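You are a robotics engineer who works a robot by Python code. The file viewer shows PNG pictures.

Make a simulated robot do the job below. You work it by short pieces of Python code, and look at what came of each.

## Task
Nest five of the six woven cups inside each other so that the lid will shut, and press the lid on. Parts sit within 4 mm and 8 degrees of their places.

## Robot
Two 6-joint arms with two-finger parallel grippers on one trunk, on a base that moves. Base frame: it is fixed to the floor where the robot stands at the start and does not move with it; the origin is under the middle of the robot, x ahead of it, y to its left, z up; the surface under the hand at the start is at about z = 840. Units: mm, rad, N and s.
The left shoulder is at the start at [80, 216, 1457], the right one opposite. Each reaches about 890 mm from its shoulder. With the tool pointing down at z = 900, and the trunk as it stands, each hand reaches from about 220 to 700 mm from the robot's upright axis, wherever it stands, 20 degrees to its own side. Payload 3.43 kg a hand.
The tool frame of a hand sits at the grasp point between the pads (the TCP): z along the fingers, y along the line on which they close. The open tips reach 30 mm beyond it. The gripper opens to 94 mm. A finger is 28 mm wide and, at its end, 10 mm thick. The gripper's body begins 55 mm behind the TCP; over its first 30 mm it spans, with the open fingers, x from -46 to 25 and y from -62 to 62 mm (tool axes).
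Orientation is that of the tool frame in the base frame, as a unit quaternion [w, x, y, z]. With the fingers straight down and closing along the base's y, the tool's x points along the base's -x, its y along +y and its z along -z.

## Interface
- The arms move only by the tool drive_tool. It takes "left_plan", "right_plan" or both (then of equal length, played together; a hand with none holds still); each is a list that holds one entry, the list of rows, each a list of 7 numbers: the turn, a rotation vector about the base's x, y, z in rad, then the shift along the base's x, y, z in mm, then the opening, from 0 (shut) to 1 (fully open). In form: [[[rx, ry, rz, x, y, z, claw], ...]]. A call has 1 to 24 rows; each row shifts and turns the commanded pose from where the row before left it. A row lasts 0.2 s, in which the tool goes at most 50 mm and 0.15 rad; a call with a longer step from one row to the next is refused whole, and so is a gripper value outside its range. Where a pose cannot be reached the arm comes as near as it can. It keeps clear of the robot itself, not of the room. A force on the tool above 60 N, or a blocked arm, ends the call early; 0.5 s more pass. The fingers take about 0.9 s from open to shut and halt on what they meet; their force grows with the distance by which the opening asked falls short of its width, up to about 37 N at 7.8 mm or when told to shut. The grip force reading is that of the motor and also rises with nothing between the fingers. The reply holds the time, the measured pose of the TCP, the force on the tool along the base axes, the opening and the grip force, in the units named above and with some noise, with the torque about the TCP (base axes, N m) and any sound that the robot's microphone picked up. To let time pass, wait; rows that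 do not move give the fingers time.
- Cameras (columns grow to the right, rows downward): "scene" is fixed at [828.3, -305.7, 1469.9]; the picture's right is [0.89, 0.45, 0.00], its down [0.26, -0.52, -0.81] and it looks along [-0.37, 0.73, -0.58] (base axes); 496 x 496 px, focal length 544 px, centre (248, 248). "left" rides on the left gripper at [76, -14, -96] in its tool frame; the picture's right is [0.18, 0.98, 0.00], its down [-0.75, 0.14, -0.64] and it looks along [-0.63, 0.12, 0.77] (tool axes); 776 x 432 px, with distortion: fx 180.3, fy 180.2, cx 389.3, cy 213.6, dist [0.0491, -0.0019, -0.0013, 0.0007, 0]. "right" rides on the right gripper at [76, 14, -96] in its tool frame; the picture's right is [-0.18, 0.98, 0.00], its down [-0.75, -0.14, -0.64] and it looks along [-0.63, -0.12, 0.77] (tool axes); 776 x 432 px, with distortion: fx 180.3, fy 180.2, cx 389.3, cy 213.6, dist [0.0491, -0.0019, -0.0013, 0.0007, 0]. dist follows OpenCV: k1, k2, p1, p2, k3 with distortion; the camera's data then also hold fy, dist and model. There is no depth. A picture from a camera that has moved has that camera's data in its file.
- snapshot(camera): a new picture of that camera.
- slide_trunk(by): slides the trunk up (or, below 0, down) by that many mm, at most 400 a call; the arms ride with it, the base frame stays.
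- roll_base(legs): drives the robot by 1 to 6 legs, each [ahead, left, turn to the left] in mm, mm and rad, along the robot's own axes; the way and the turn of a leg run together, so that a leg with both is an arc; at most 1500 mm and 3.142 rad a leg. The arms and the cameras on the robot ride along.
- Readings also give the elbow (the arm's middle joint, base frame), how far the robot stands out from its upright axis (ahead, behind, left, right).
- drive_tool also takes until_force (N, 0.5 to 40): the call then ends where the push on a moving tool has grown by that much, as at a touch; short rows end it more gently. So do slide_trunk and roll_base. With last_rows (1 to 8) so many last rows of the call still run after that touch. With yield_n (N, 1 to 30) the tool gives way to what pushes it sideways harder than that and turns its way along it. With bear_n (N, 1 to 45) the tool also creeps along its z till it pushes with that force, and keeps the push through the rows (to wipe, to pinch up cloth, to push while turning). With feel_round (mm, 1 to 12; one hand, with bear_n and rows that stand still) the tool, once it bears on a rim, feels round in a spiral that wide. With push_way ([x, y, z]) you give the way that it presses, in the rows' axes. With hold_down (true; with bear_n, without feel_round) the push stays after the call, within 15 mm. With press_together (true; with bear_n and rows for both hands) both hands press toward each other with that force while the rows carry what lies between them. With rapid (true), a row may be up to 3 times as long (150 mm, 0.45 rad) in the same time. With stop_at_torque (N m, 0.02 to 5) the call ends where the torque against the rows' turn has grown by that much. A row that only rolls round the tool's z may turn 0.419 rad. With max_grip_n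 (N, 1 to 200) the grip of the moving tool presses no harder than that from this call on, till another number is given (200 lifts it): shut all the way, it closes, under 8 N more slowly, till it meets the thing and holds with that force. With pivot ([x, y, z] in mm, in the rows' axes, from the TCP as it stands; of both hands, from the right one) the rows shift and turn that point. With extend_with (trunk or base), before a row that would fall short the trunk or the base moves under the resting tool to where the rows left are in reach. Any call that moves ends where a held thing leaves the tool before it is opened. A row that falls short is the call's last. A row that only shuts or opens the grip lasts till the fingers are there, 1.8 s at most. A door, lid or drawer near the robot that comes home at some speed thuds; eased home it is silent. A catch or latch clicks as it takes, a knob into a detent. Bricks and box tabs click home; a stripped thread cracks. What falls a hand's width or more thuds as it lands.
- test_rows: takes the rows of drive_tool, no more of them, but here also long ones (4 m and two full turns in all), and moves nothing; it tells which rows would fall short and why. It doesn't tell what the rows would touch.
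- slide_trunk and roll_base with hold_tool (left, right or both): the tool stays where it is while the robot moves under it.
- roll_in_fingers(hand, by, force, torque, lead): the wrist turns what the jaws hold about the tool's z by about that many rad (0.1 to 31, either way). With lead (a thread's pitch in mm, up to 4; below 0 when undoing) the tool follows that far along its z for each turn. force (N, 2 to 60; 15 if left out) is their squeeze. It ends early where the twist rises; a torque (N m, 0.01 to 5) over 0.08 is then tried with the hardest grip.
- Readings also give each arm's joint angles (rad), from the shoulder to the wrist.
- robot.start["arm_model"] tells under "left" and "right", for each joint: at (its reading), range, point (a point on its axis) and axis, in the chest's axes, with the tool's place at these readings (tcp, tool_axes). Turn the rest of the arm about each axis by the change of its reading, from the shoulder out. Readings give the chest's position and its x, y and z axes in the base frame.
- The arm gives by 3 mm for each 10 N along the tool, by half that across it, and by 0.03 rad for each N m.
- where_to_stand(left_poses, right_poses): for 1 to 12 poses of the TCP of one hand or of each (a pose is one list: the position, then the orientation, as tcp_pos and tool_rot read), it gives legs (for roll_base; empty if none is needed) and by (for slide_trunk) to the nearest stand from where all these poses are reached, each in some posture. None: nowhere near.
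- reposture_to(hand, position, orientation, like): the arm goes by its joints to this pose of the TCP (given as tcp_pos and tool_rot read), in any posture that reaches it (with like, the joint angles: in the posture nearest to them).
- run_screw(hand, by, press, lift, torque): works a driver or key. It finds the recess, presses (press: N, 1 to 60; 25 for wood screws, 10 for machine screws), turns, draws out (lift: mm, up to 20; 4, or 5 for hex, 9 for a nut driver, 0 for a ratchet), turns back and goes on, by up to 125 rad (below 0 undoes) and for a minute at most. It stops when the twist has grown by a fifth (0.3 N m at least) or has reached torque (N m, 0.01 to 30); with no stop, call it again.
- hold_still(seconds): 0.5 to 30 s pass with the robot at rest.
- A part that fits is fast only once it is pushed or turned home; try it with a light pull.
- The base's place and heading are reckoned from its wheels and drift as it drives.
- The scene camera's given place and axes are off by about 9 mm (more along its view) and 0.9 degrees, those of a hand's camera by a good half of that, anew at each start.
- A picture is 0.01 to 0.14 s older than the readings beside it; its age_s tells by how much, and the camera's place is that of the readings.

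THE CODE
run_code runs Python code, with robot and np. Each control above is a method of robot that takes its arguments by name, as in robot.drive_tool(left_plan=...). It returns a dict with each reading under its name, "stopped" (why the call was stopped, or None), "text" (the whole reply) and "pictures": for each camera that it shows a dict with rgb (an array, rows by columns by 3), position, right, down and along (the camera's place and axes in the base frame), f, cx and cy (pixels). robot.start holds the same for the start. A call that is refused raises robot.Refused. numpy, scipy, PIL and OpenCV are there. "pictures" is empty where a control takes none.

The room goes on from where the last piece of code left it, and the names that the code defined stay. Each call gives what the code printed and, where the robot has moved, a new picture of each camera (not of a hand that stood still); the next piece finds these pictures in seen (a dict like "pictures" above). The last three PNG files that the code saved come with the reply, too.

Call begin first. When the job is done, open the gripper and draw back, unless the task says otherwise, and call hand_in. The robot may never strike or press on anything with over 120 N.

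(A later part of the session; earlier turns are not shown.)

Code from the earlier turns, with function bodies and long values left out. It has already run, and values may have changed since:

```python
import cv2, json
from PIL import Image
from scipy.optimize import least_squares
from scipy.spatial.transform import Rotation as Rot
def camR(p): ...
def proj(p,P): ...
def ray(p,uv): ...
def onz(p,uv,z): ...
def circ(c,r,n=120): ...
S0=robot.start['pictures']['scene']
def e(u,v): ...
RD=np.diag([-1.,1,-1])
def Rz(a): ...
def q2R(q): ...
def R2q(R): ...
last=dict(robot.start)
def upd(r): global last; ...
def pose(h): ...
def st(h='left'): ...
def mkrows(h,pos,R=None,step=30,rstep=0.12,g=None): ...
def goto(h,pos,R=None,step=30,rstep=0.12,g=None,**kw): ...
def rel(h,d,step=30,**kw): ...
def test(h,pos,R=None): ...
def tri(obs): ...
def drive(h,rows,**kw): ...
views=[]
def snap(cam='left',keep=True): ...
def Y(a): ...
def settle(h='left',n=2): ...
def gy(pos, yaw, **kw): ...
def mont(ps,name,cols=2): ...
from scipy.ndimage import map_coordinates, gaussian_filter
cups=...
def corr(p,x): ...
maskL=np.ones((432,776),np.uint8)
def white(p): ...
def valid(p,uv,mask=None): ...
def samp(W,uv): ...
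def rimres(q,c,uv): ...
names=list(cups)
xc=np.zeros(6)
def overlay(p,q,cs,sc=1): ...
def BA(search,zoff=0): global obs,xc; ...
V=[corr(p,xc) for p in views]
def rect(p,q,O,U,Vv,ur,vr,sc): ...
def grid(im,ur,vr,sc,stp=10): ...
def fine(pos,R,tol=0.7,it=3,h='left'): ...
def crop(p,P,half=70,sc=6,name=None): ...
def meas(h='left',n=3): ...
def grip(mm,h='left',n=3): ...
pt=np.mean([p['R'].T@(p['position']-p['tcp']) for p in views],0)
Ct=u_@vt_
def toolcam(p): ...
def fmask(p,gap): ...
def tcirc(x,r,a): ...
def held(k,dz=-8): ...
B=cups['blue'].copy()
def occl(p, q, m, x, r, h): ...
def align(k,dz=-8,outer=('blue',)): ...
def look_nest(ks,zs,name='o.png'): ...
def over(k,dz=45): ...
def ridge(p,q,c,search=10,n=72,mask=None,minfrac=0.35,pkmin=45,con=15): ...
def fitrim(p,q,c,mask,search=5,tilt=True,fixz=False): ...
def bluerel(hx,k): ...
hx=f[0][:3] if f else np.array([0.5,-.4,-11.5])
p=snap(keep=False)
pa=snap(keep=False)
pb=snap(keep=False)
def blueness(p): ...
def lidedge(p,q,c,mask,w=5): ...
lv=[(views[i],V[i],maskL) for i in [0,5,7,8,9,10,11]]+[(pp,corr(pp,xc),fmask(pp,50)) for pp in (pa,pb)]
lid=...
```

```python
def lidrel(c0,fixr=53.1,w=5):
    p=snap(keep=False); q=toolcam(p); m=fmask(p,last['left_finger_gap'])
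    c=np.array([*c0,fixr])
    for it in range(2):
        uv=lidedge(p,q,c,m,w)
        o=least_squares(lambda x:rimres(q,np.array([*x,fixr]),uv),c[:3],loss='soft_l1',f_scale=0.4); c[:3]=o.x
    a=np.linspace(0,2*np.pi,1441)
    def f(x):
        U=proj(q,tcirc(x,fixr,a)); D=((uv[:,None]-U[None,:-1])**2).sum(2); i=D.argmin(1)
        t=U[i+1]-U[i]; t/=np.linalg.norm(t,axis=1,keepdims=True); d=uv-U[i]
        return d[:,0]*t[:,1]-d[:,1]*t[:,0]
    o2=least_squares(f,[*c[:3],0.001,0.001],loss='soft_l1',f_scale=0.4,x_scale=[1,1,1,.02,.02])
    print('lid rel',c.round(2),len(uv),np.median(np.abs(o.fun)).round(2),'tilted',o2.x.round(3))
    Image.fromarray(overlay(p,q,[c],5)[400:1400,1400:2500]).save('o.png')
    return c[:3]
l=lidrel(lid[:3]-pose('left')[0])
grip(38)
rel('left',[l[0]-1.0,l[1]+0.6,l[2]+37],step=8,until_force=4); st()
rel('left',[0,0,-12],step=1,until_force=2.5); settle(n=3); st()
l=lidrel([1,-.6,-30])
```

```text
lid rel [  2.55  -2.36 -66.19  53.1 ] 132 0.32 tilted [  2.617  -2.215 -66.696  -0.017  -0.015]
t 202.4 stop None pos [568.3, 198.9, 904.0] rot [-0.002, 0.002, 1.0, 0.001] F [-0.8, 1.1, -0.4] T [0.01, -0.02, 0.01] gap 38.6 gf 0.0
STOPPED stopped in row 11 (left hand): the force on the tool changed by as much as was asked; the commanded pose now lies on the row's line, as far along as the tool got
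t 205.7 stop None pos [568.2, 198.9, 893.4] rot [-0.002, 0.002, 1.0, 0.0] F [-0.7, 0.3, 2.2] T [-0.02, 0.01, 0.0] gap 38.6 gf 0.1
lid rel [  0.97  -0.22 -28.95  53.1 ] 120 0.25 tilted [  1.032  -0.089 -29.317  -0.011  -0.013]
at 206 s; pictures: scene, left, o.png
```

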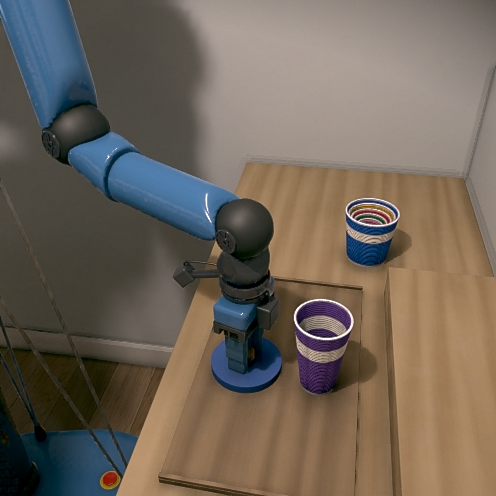

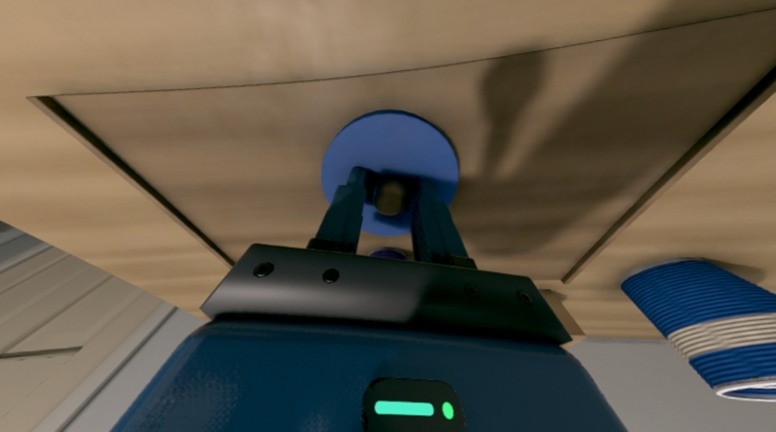

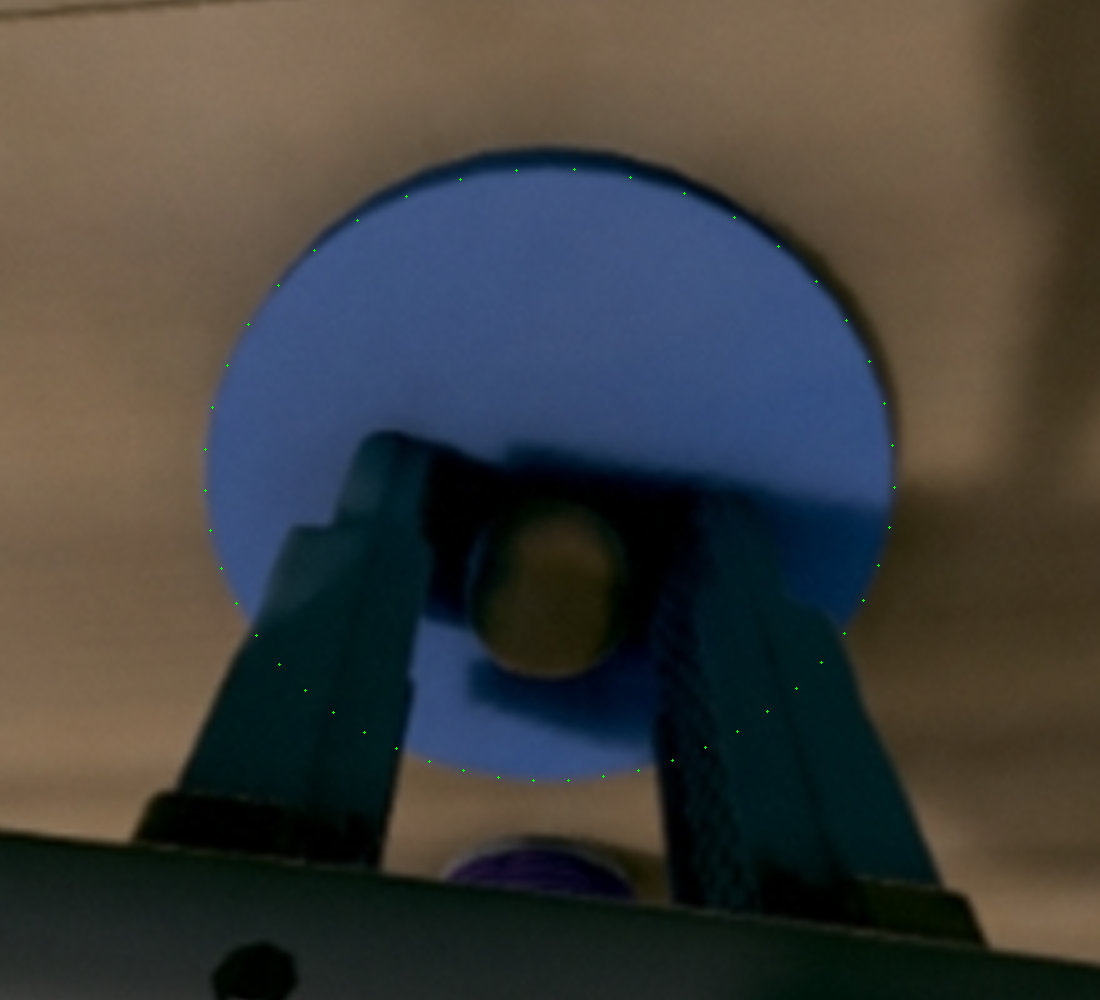

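```python
rel('left',[0,0,1.3],step=2); 
drive('left',[[0,0,0,0,0,0,28/94]]*3); st()
drive('left',[[0,0,0,0,0,0,0.0]]*4,max_grip_n=30); st()
l=lidrel([1,-.6,-30])
rel('left',[0,0,25],step=5); settle(); st()
l=lidrel(l)
ps=snap('scene',False); _=crop(ps,pose('left')[0]-[0,0,30],half=60,sc=7,name='s.png')
```

```text
t 207.4 stop None pos [569.5, 198.7, 894.0] rot [-0.002, 0.002, 1.0, 0.001] F [0.5, -0.2, 0.3] T [0.04, -0.02, 0.02] gap 28.5 gf 0.0
t 209.0 stop None pos [569.6, 198.5, 894.7] rot [-0.002, 0.002, 1.0, 0.002] F [0.2, 0.2, 0.5] T [0.03, 0.0, 0.0] gap 22.5 gf 29.0
lid rel [  0.28  -0.36 -30.23  53.1 ] 123 0.17 tilted [  0.346  -0.201 -30.39   -0.009  -0.018]
t 210.8 stop None pos [570.0, 200.7, 918.7] rot [-0.002, 0.002, 1.0, 0.001] F [-0.4, -0.3, 0.3] T [-0.01, 0.02, 0.01] gap 22.5 gf 28.8
lid rel [  0.29  -0.44 -29.8   53.1 ] 122 0.33 tilted [  0.356  -0.242 -29.984  -0.013  -0.016]
at 211 s; pictures: scene, left, o.png, s.png
```

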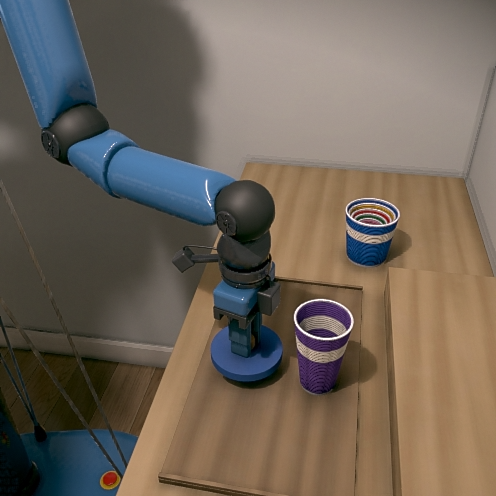

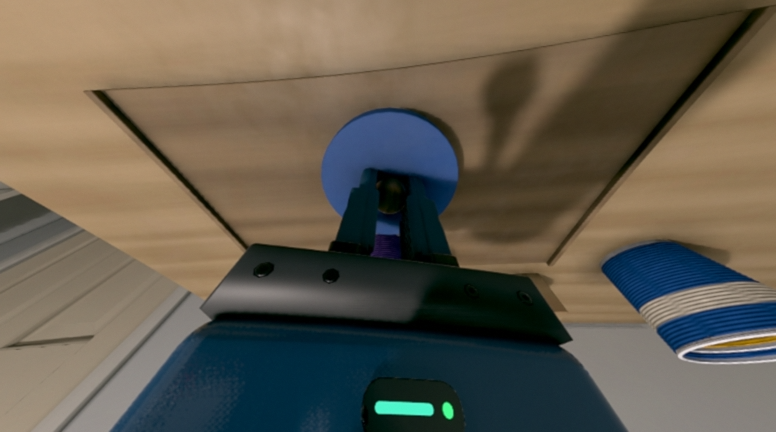

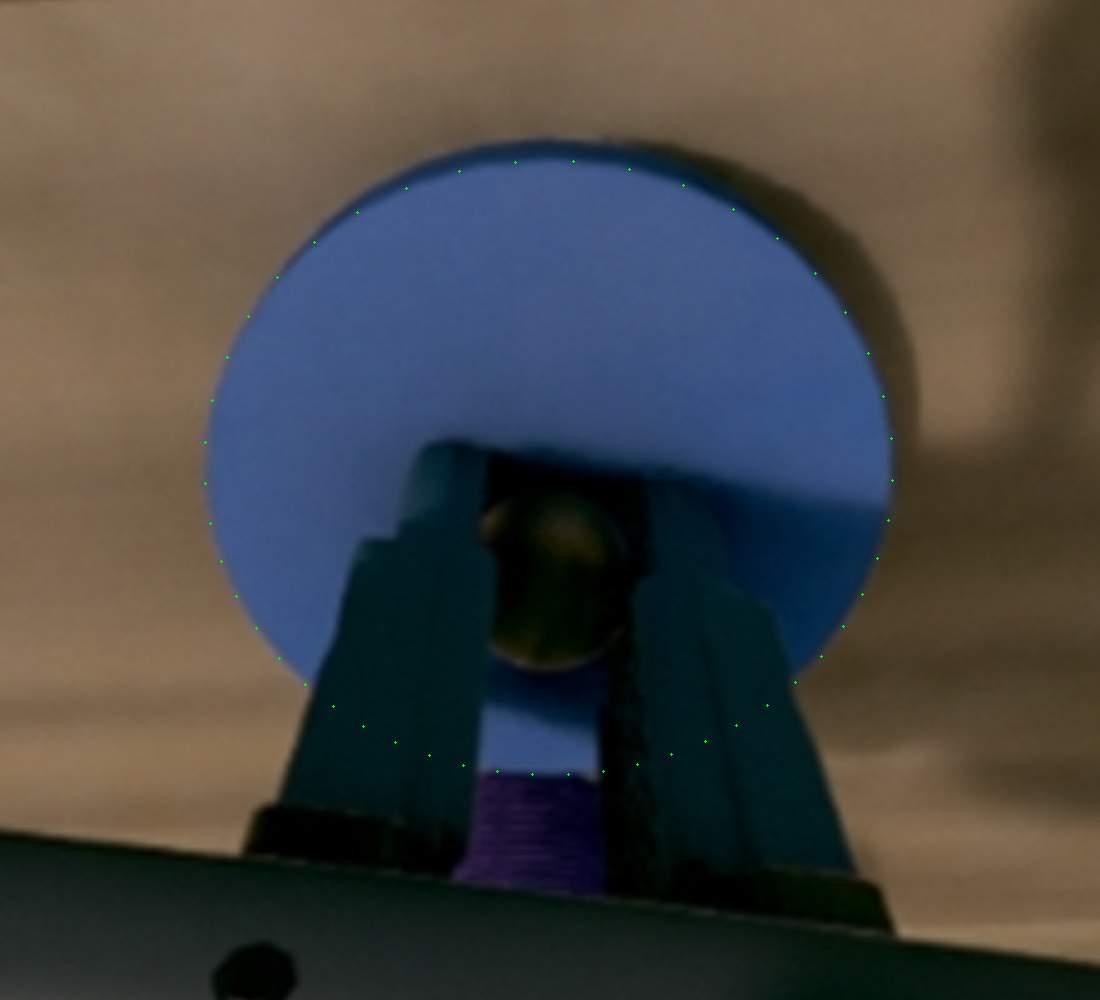

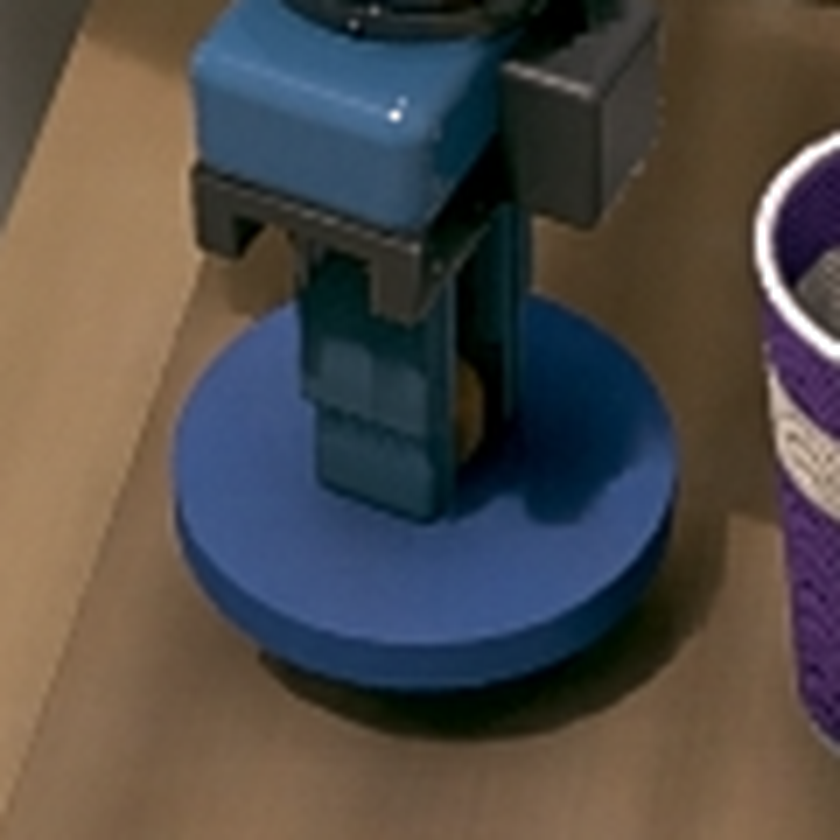

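```python
goto('left',[555,197,960],Y(0),step=12)
goto('left',[555,230,1030],Y(0),step=20)
goto('left',[590,400,1038],Y(0),step=30)
goto('left',[647,562.8,1060],Y(0),step=30); settle(); st()
def tcpavg(n=6):
    P=[];Q=[]
    for i in range(n):
        p=robot.snapshot(camera='left')['pictures']['left']
        R=camR(p).T@Ct; P.append(p['position']-R@pt); Q.append(Rot.from_matrix(R@RD.T).as_rotvec())
    print('tcp avg',np.mean(P,0).round(2),'sd',np.std(P,0).round(2),'rot',np.mean(Q,0).round(4))
    return np.mean(P,0),np.mean(Q,0)
tp,tq=tcpavg()
p=snap(keep=False); q=toolcam(p); m=fmask(p,22.5)
cv2.fillConvexPoly(m,cv2.convexHull(proj(q,np.vstack([circ([.3,-.4,-30],55),circ([.3,-.4,-43],55)])).astype(np.int32)),0)
f=fitrim(p,q,[*(B[:3]-tp),B[3]],m,search=1,tilt=False,fixz=True); print(B[:3]-tp,f)
Image.fromarray(overlay(p,q,[[*(B[:3]-tp),B[3]]],6)[400:1300,1800:2900]).save('o.png')
```

```text
t 217.2 stop None pos [646.3, 563.1, 1058.8] rot [0.001, 0.001, 1.0, 0.001] F [-0.3, 0.1, -1.2] T [-0.01, -0.01, -0.03] gap 22.5 gf 28.6
tcp avg [ 647.1   563.23 1059.63] sd [0. 0. 0.] rot [ 0.0029  0.0007 -0.    ]
[   0.5252821   -0.457033  -116.6181407] (array([   1.128,   -1.777, -116.618,    0.   ,   -0.   ]), 29, 0.04)
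at 217 s; pictures: scene, left, o.png
```

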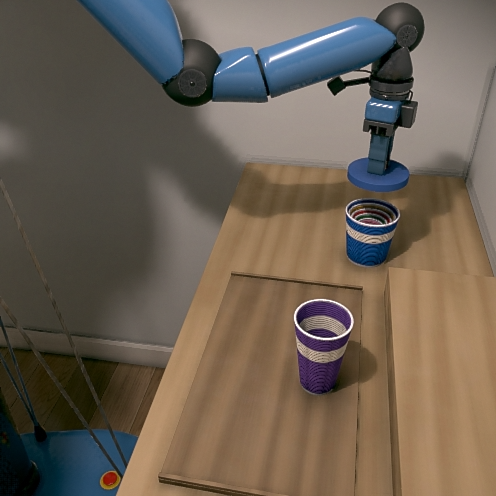

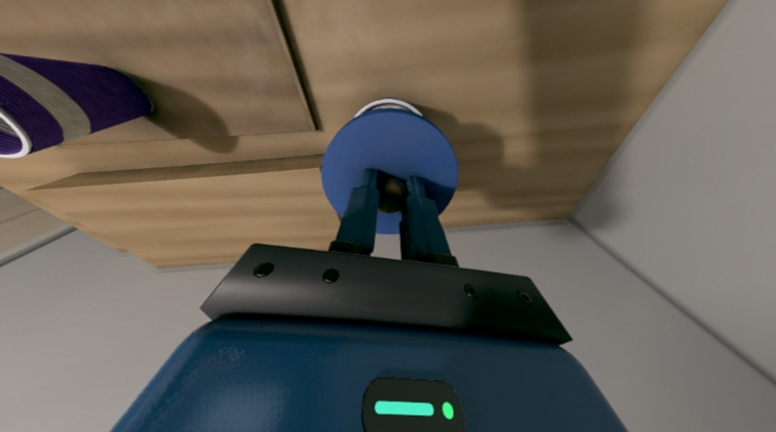

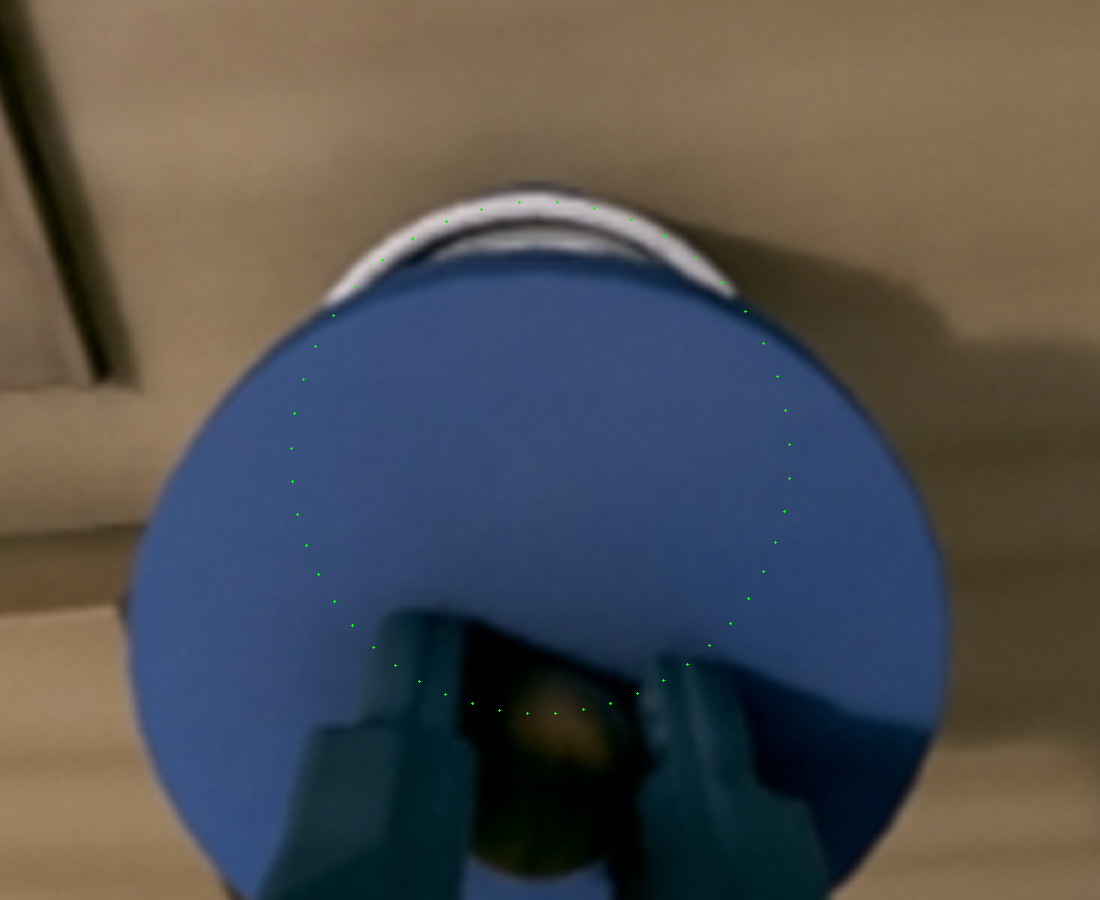

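```python
rel('left',[0.4,-1.3,-66],step=8,until_force=3); settle(); st()
def tcpavg(n=5):
    P=[];Q=[];P2=[]
    for i in range(n):
        settle(n=1); P2.append(pose('left')[0])
        p=robot.snapshot(camera='left')['pictures']['left']
        R=camR(p).T@Ct; P.append(p['position']-R@pt); Q.append(Rot.from_matrix(R@RD.T).as_rotvec())
    print('tcp by cam',np.mean(P,0).round(2),'sd',np.std(P,0).round(2),'read',np.mean(P2,0).round(2),np.std(P2,0).round(2),'rot',np.mean(Q,0).round(4))
    return np.mean(P2,0),np.mean(Q,0)
tp,tq=tcpavg()
def savg(n=4):
    ims=[]
    for i in range(n):
        ps=snap('scene',False); ims.append(ps['rgb'].astype(float))
    ps['rgb']=np.mean(ims,0).round().astype(np.uint8); return ps
ps=savg(); s_hover=ps; _=crop(ps,B[:3],half=50,sc=10,name='s.png')
```

```text
t 220.9 stop None pos [649.0, 562.2, 992.4] rot [0.001, 0.001, 1.0, 0.001] F [-0.2, 0.6, -0.7] T [0.0, -0.01, -0.01] gap 22.5 gf 28.9
tcp by cam [647.57 562.89 992.87] sd [0. 0. 0.] read [648.9  562.2  992.42] [0.   0.   0.04] rot [ 0.0019 -0.0001 -0.0006]
at 222 s; pictures: scene, left, s.png
```

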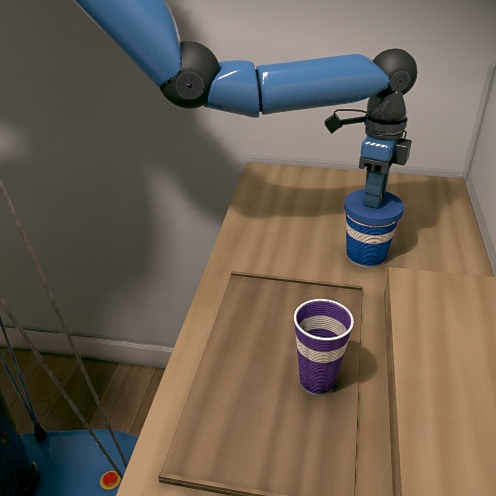

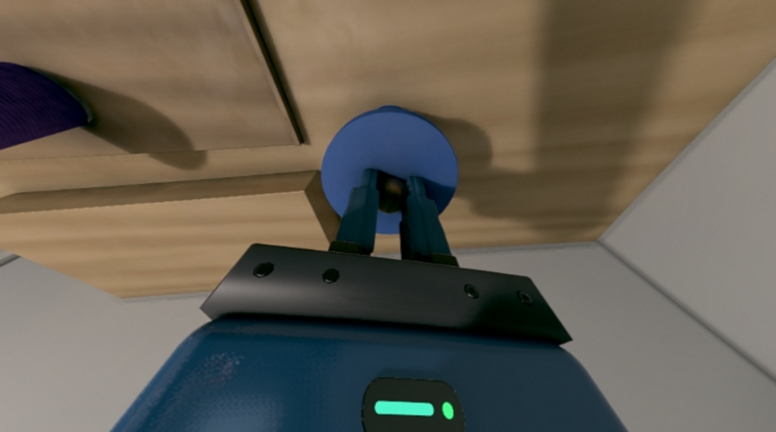

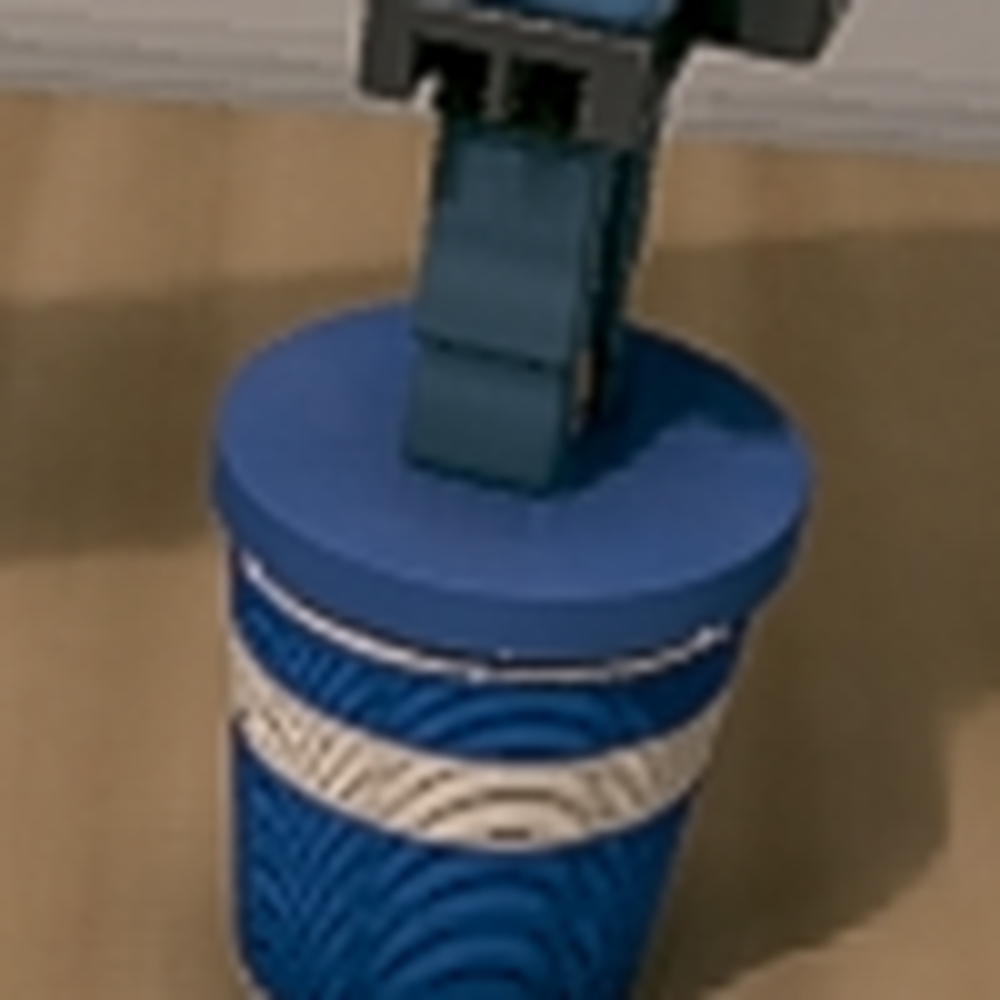

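```python
# scene camera: correct its mount from the rims measured at the start
S=dict(S0); S.pop('W',None); S['cam']='scene'
xs=np.zeros(6)
for srch in (6,2):
    so=[(k,ridge(S,corr(S,xs),np.array(cups[k]),srch,n=120,pkmin=150,con=40)) for k in names]
    o=least_squares(lambda x:np.concatenate([rimres(corr(S,x),cups[k],uv) for k,uv in so if uv is not None]+[x[:3]/10,x[3:]/0.02]),xs,loss='soft_l1',f_scale=0.4,x_scale=[5,5,5,.01,.01,.01]); xs=o.x
print(xs.round(4),np.median(np.abs(o.fun)))
SC=corr(S,xs)
uv=dict(so)['blue']; ob_=least_squares(lambda x:rimres(SC,np.array([x[0],x[1],943,47.8]),uv),B[:2],loss='soft_l1',f_scale=.4); print('blue by scene',ob_.x.round(2)); Bs=ob_.x
def side(ps,name=None,c=None):
    c=Bs if c is None else c
    d=np.array([c[0],c[1],0])-SC['position']; d[2]=0; d/=np.linalg.norm(d); U=np.cross(d,[0,0,1])
    im=rect(ps,SC,[c[0],c[1],943],U,[0,0,-1],(-65,65),(-70,70),8)
    im=grid(im,(-65,65),(-70,70),8)
    if name: Image.fromarray(im).save(name)
    return U
print(side(s_hover,'s.png'))
# table plane, seen now and from survey view 1, both placed relative to the blue rim
p1=views[1]; q1=toolcam(p1); f1=fitrim(p1,q1,[*(B[:3]-p1['tcp']),B[3]],maskL,search=2,tilt=False); print(f1)
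pn=snap(keep=False)
def relcam(p,tcp):
    q=corr(p,xc); R=camR(p).T@Ct
    q['position']=q['position']-(p['position']-R@pt)+tcp; return q
R1=camR(p1).T@Ct@RD.T
q1w=relcam(p1,-R1@f1[0][:3]); qnw=relcam(pn,np.array([0,0,992.6-943]))
A=rect(p1,q1w,[0,0,-98],[0,-1,0],[-1,0,0],(60,160),(-100,0),8); Bn=rect(pn,qnw,[0,0,-98],[0,-1,0],[-1,0,0],(60,160),(-100,0),8)
Image.fromarray(np.hstack([grid(A,(60,160),(-100,0),8),grid(Bn,(60,160),(-100,0),8)])).save('o.png')
```

```text
[-0.4759 -4.1908 -4.5283 -0.     -0.0009 -0.0045] 0.12266790889118653
blue by scene [647.33 562.69]
[ 0.97899962  0.20386208 -0.        ]
(array([ -13.059,   -0.145, -115.042,   -0.   ,    0.   ]), 162, 0.07)
at 222 s; pictures: s.png, o.png
```

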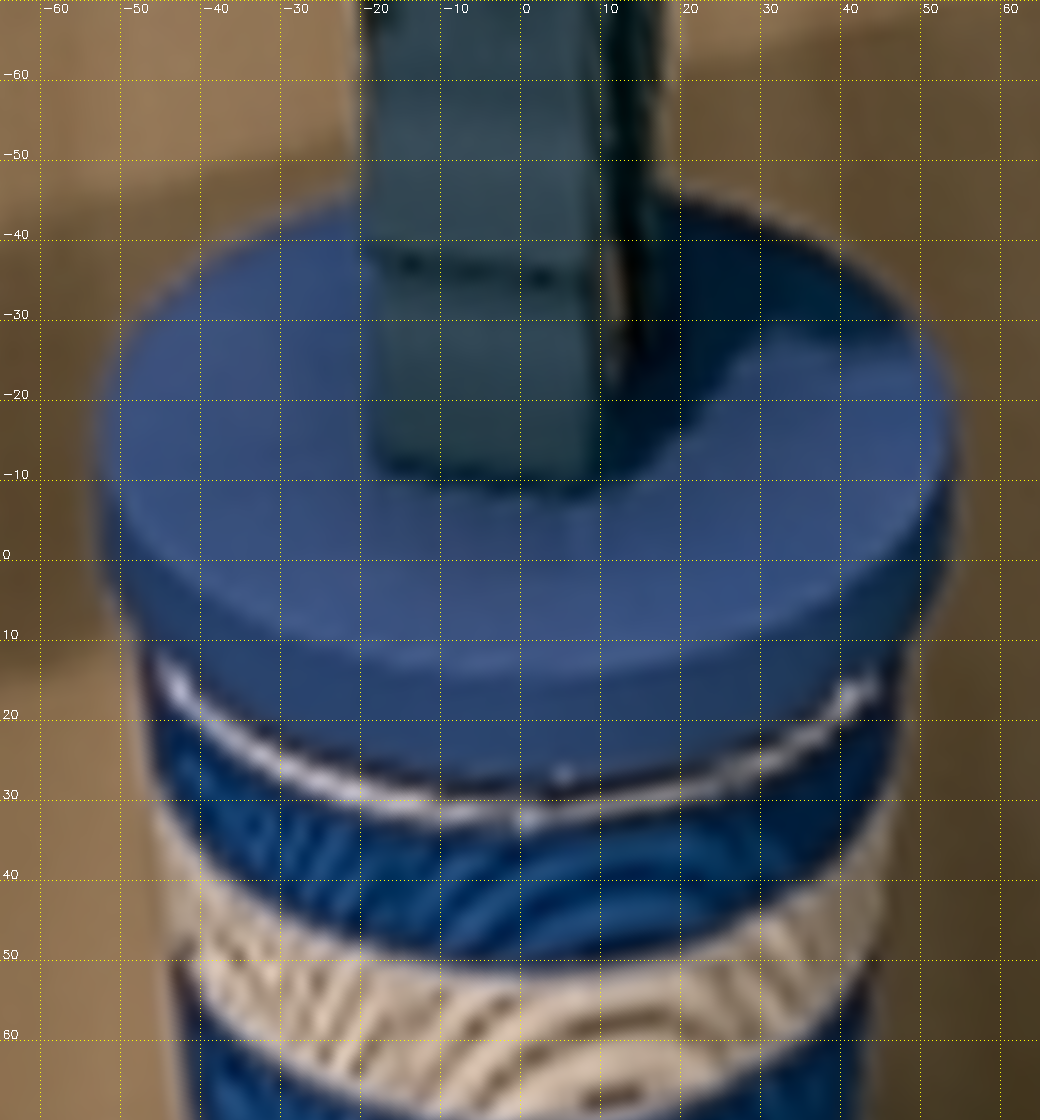

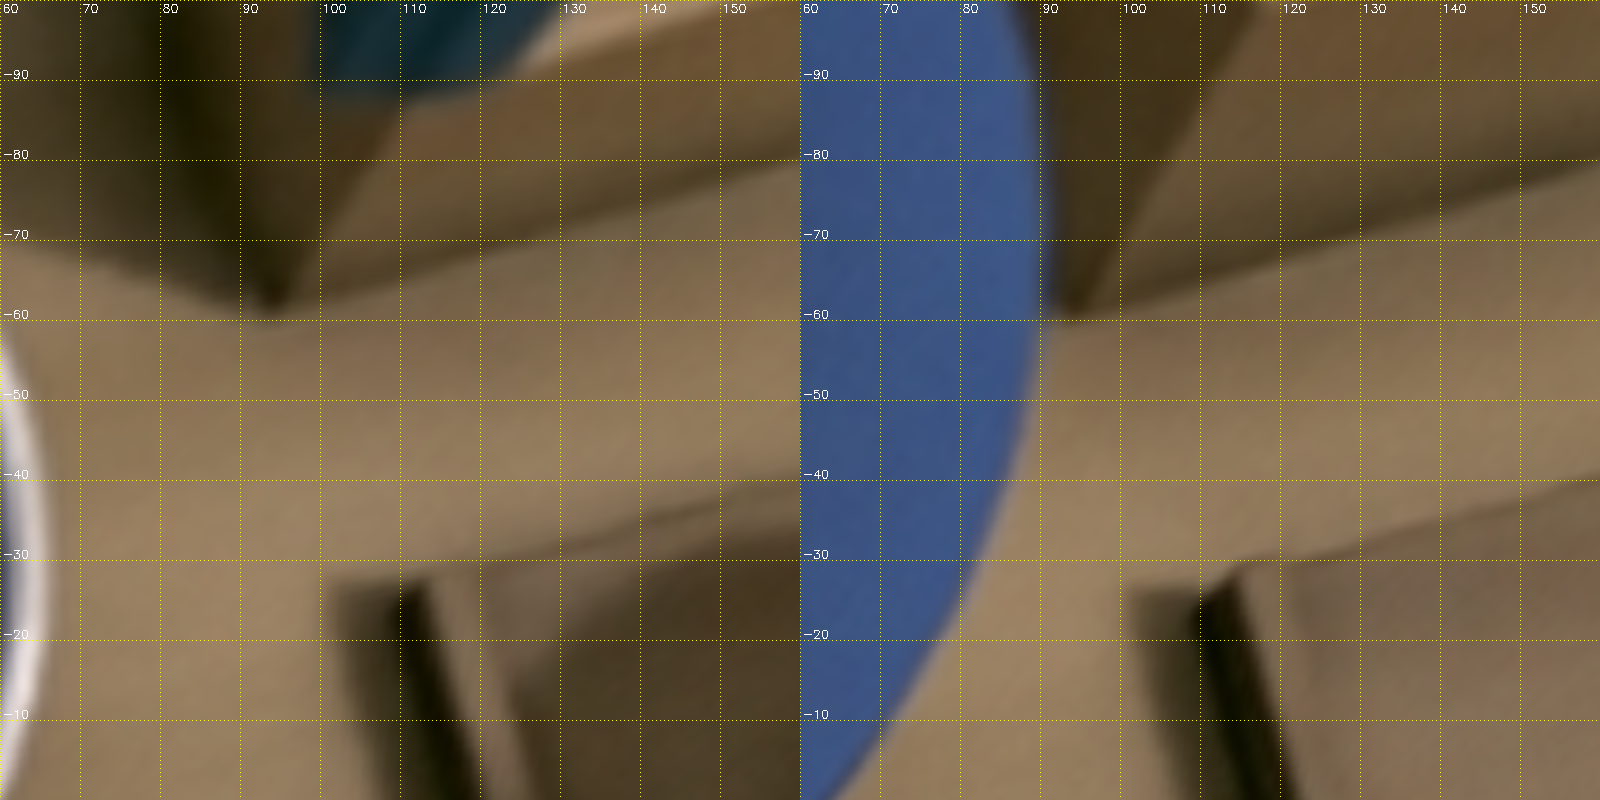

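```python
rel('left',[-0.9,0.1,-2],step=2,until_force=3); st()
r=rel('left',[0,0,-18],step=1,until_force=3); st()
settle(n=4); print(last['text'])
l=lidrel([.3,-.4,-30])
ps=savg(); side(ps,'s.png')
```

```text
t 223.3 stop None pos [646.4, 564.0, 992.9] rot [0.001, 0.001, 1.0, 0.001] F [0.9, -0.2, 0.0] T [0.0, 0.0, 0.01] gap 22.5 gf 28.9
STOPPED stopped in row 17 (left hand): the force on the tool changed by as much as was asked; the commanded pose now lies on the row's line, as far along as the tool got
t 227.2 stop stopped in row 17 (left hand): the force on the tool changed by as much as was asked; the commanded pose now lies on the row's line, as far along as the tool got pos [646.2, 561.7, 979.0] rot [0.0, 0.001, 1.0, 0.002] F [0.1, -0.3, 0.8] T [0.06, 0.02, 0.0] gap 22.5 gf 29.0
t: 228.1
left_tcp_pos: [646.2, 561.7, 979.0]
left_tool_rot: [0.001, 0.001, 1.0, 0.002]
left_wrist_force: [-0.7, -0.2, 1.3]
left_mean force: [-0.15, -0.37, 0.85]
left_ft_torque: [0.04, 0.01, 0.03]
left_finger_gap: 22.5
left_grip_force: 29.1
left_joint angles: [0.576, 0.539, 0.0, 1.068, -0.003, -1.606, -0.576]
left_elbow: [378.3, 389.0, 1206.3]
right_tcp_pos: [525.5, -466.9, 1038.8]
right_tool_rot: [-0.002, 0.0, 1.0, 0.0]
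right_wrist_force: [-0.3, 0.0, 0.0]
right_mean force: [0.24, 0.09, -0.32]
right_ft_torque: [-0.01, -0.02, 0.0]
right_finger_gap: 94.0
right_grip_force: 0.0
right_joint angles: [0.744, 0.291, 0.0, 1.648, -0.003, -1.939, -0.745]
right_elbow: [299.3, -252.1, 1161.9]
left joints allow a turn about the tool's z of: [2.443, -3.491]
trunk travel left (down, up): [-832.0, 8.0]
robot x, y, heading: [116.2, 57.8, -0.002]
stands out: [583.0, 394.0, 561.0, 582.0]
chest position: [117.0, 53.9, 1501.1]
chest axes: [[1.0, -0.0013, -0.0001], [0.0013, 1.0, 0.0001], [0.0001, -0.0001, 1.0]]
lid rel [  0.33  -0.78 -29.77  53.1 ] 112 0.4 tilted [  0.426  -0.734 -29.779   0.008  -0.017]
at 228 s; pictures: scene, left, o.png, s.png
```

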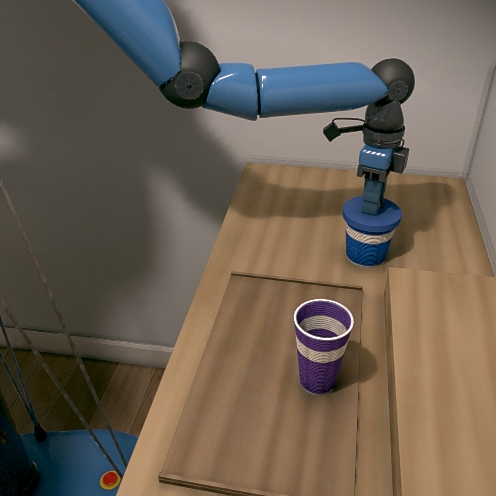

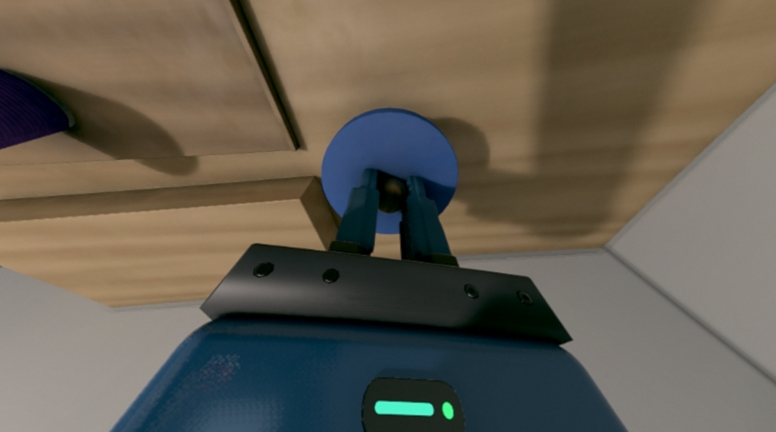

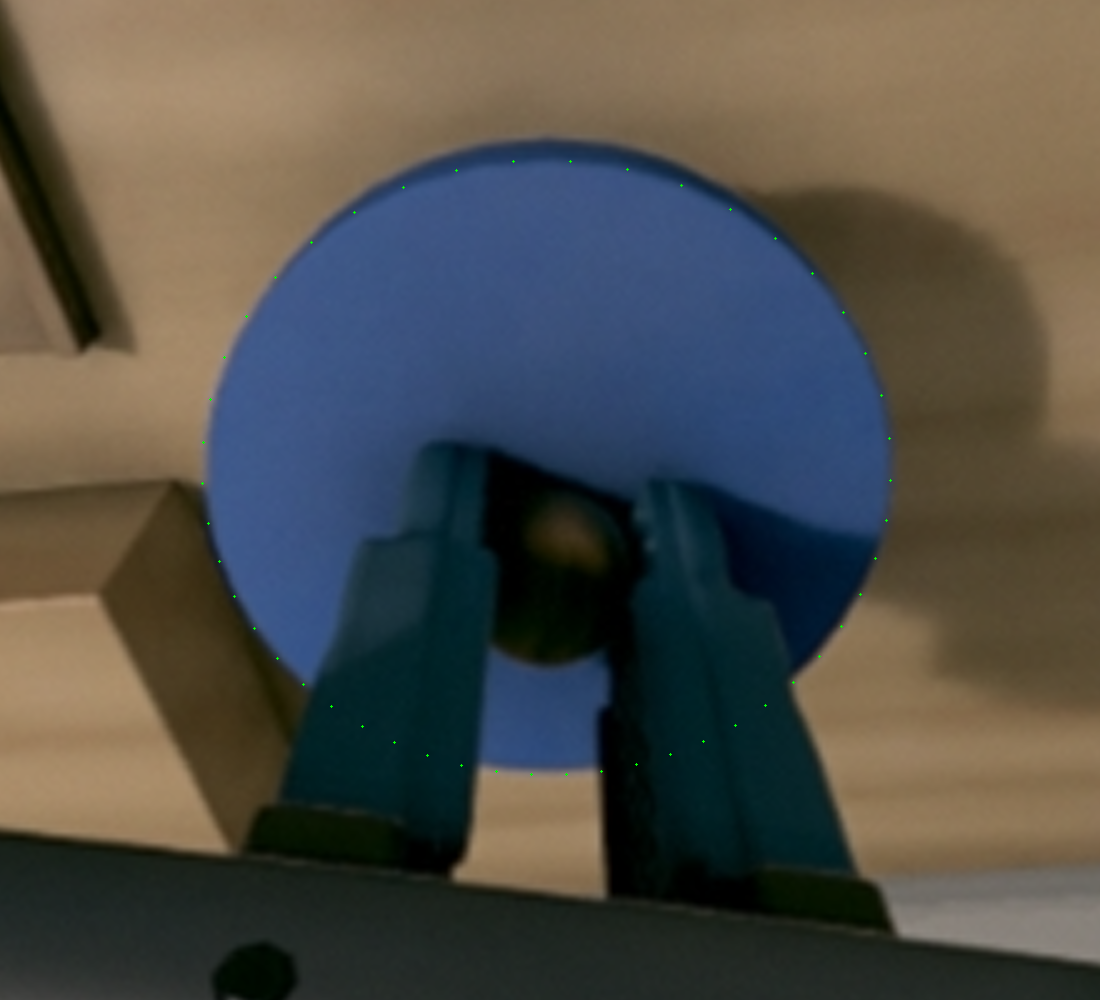

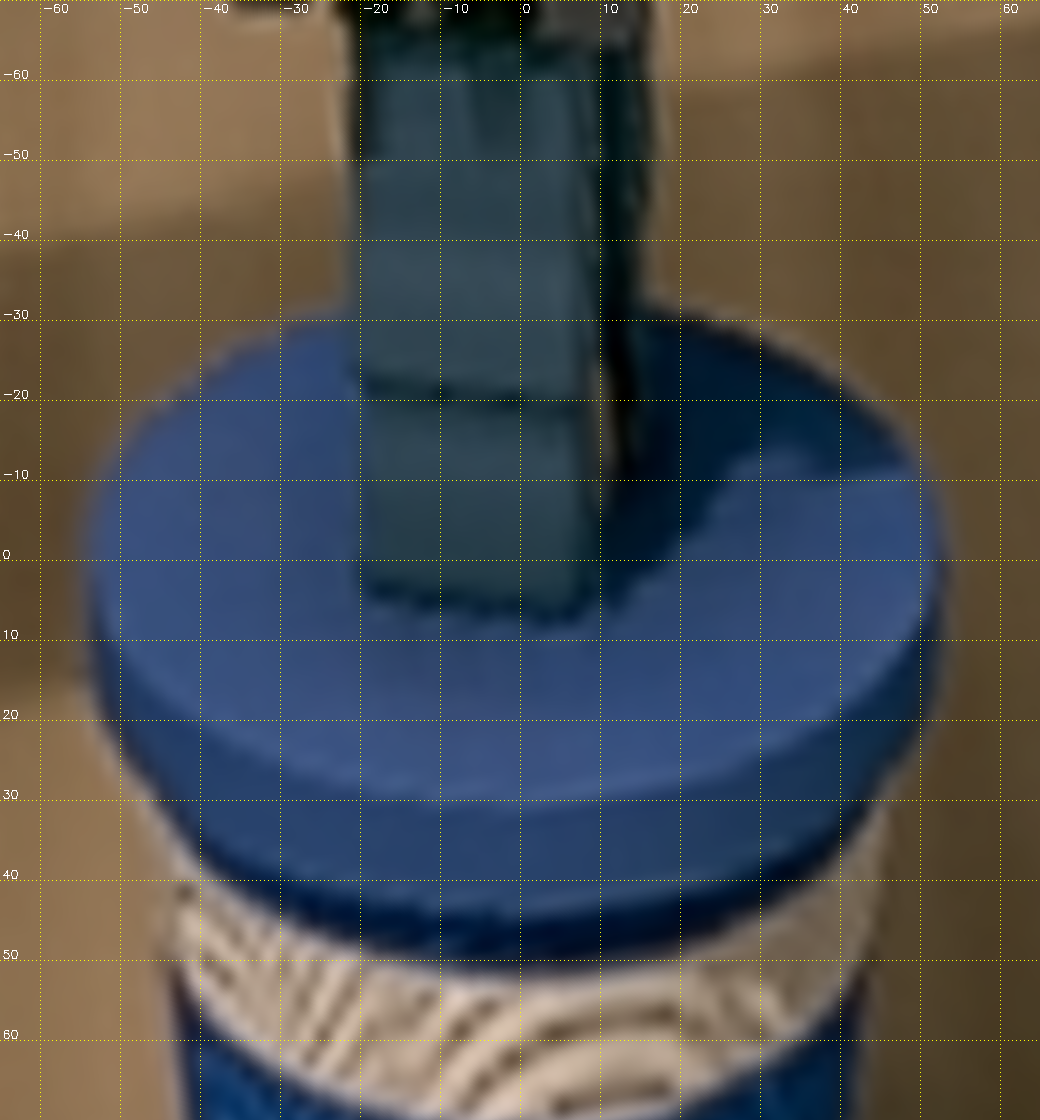

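```python
def short(r):
    print([l for l in r['text'].split('\n') if not l.startswith(('right_','chest','stands','robot x','trunk','left_joint','left_elbow','left joints'))])
for F in (12,25):
    r=upd(robot.drive_tool(left_plan=[[[0,0,0,0,0,0,0]]*12],bear_n=F)); short(r)
    l=lidrel([.3,-.4,-30])
ps=savg(); side(ps,'s.png')
```

```text
['t: 230.7', 'left_tcp_pos: [646.3, 561.5, 978.9]', 'left_tool_rot: [0.001, 0.001, 1.0, 0.003]', 'left_wrist_force: [-2.5, -0.3, 11.2]', 'left_mean force: [-1.95, -0.4, 10.58]', 'left_ft_torque: [0.01, 0.02, 0.05]', 'left_finger_gap: 22.5', 'left_grip_force: 28.5', 'heard: snap']
lid rel [  0.3   -0.8  -29.84  53.1 ] 112 0.38 tilted [  0.388  -0.756 -29.842   0.006  -0.015]
['t: 233.3', 'left_tcp_pos: [646.4, 561.5, 978.7]', 'left_tool_rot: [0.004, 0.001, 1.0, 0.004]', 'left_wrist_force: [-4.4, -1.7, 24.1]', 'left_mean force: [-3.79, -1.04, 23.65]', 'left_ft_torque: [-0.02, 0.06, -0.03]', 'left_finger_gap: 22.5', 'left_grip_force: 28.7']
lid rel [  0.32  -0.8  -29.73  53.1 ] 111 0.34 tilted [  0.382  -0.723 -29.794   0.001  -0.011]
at 233 s; pictures: scene, o.png, s.png
```

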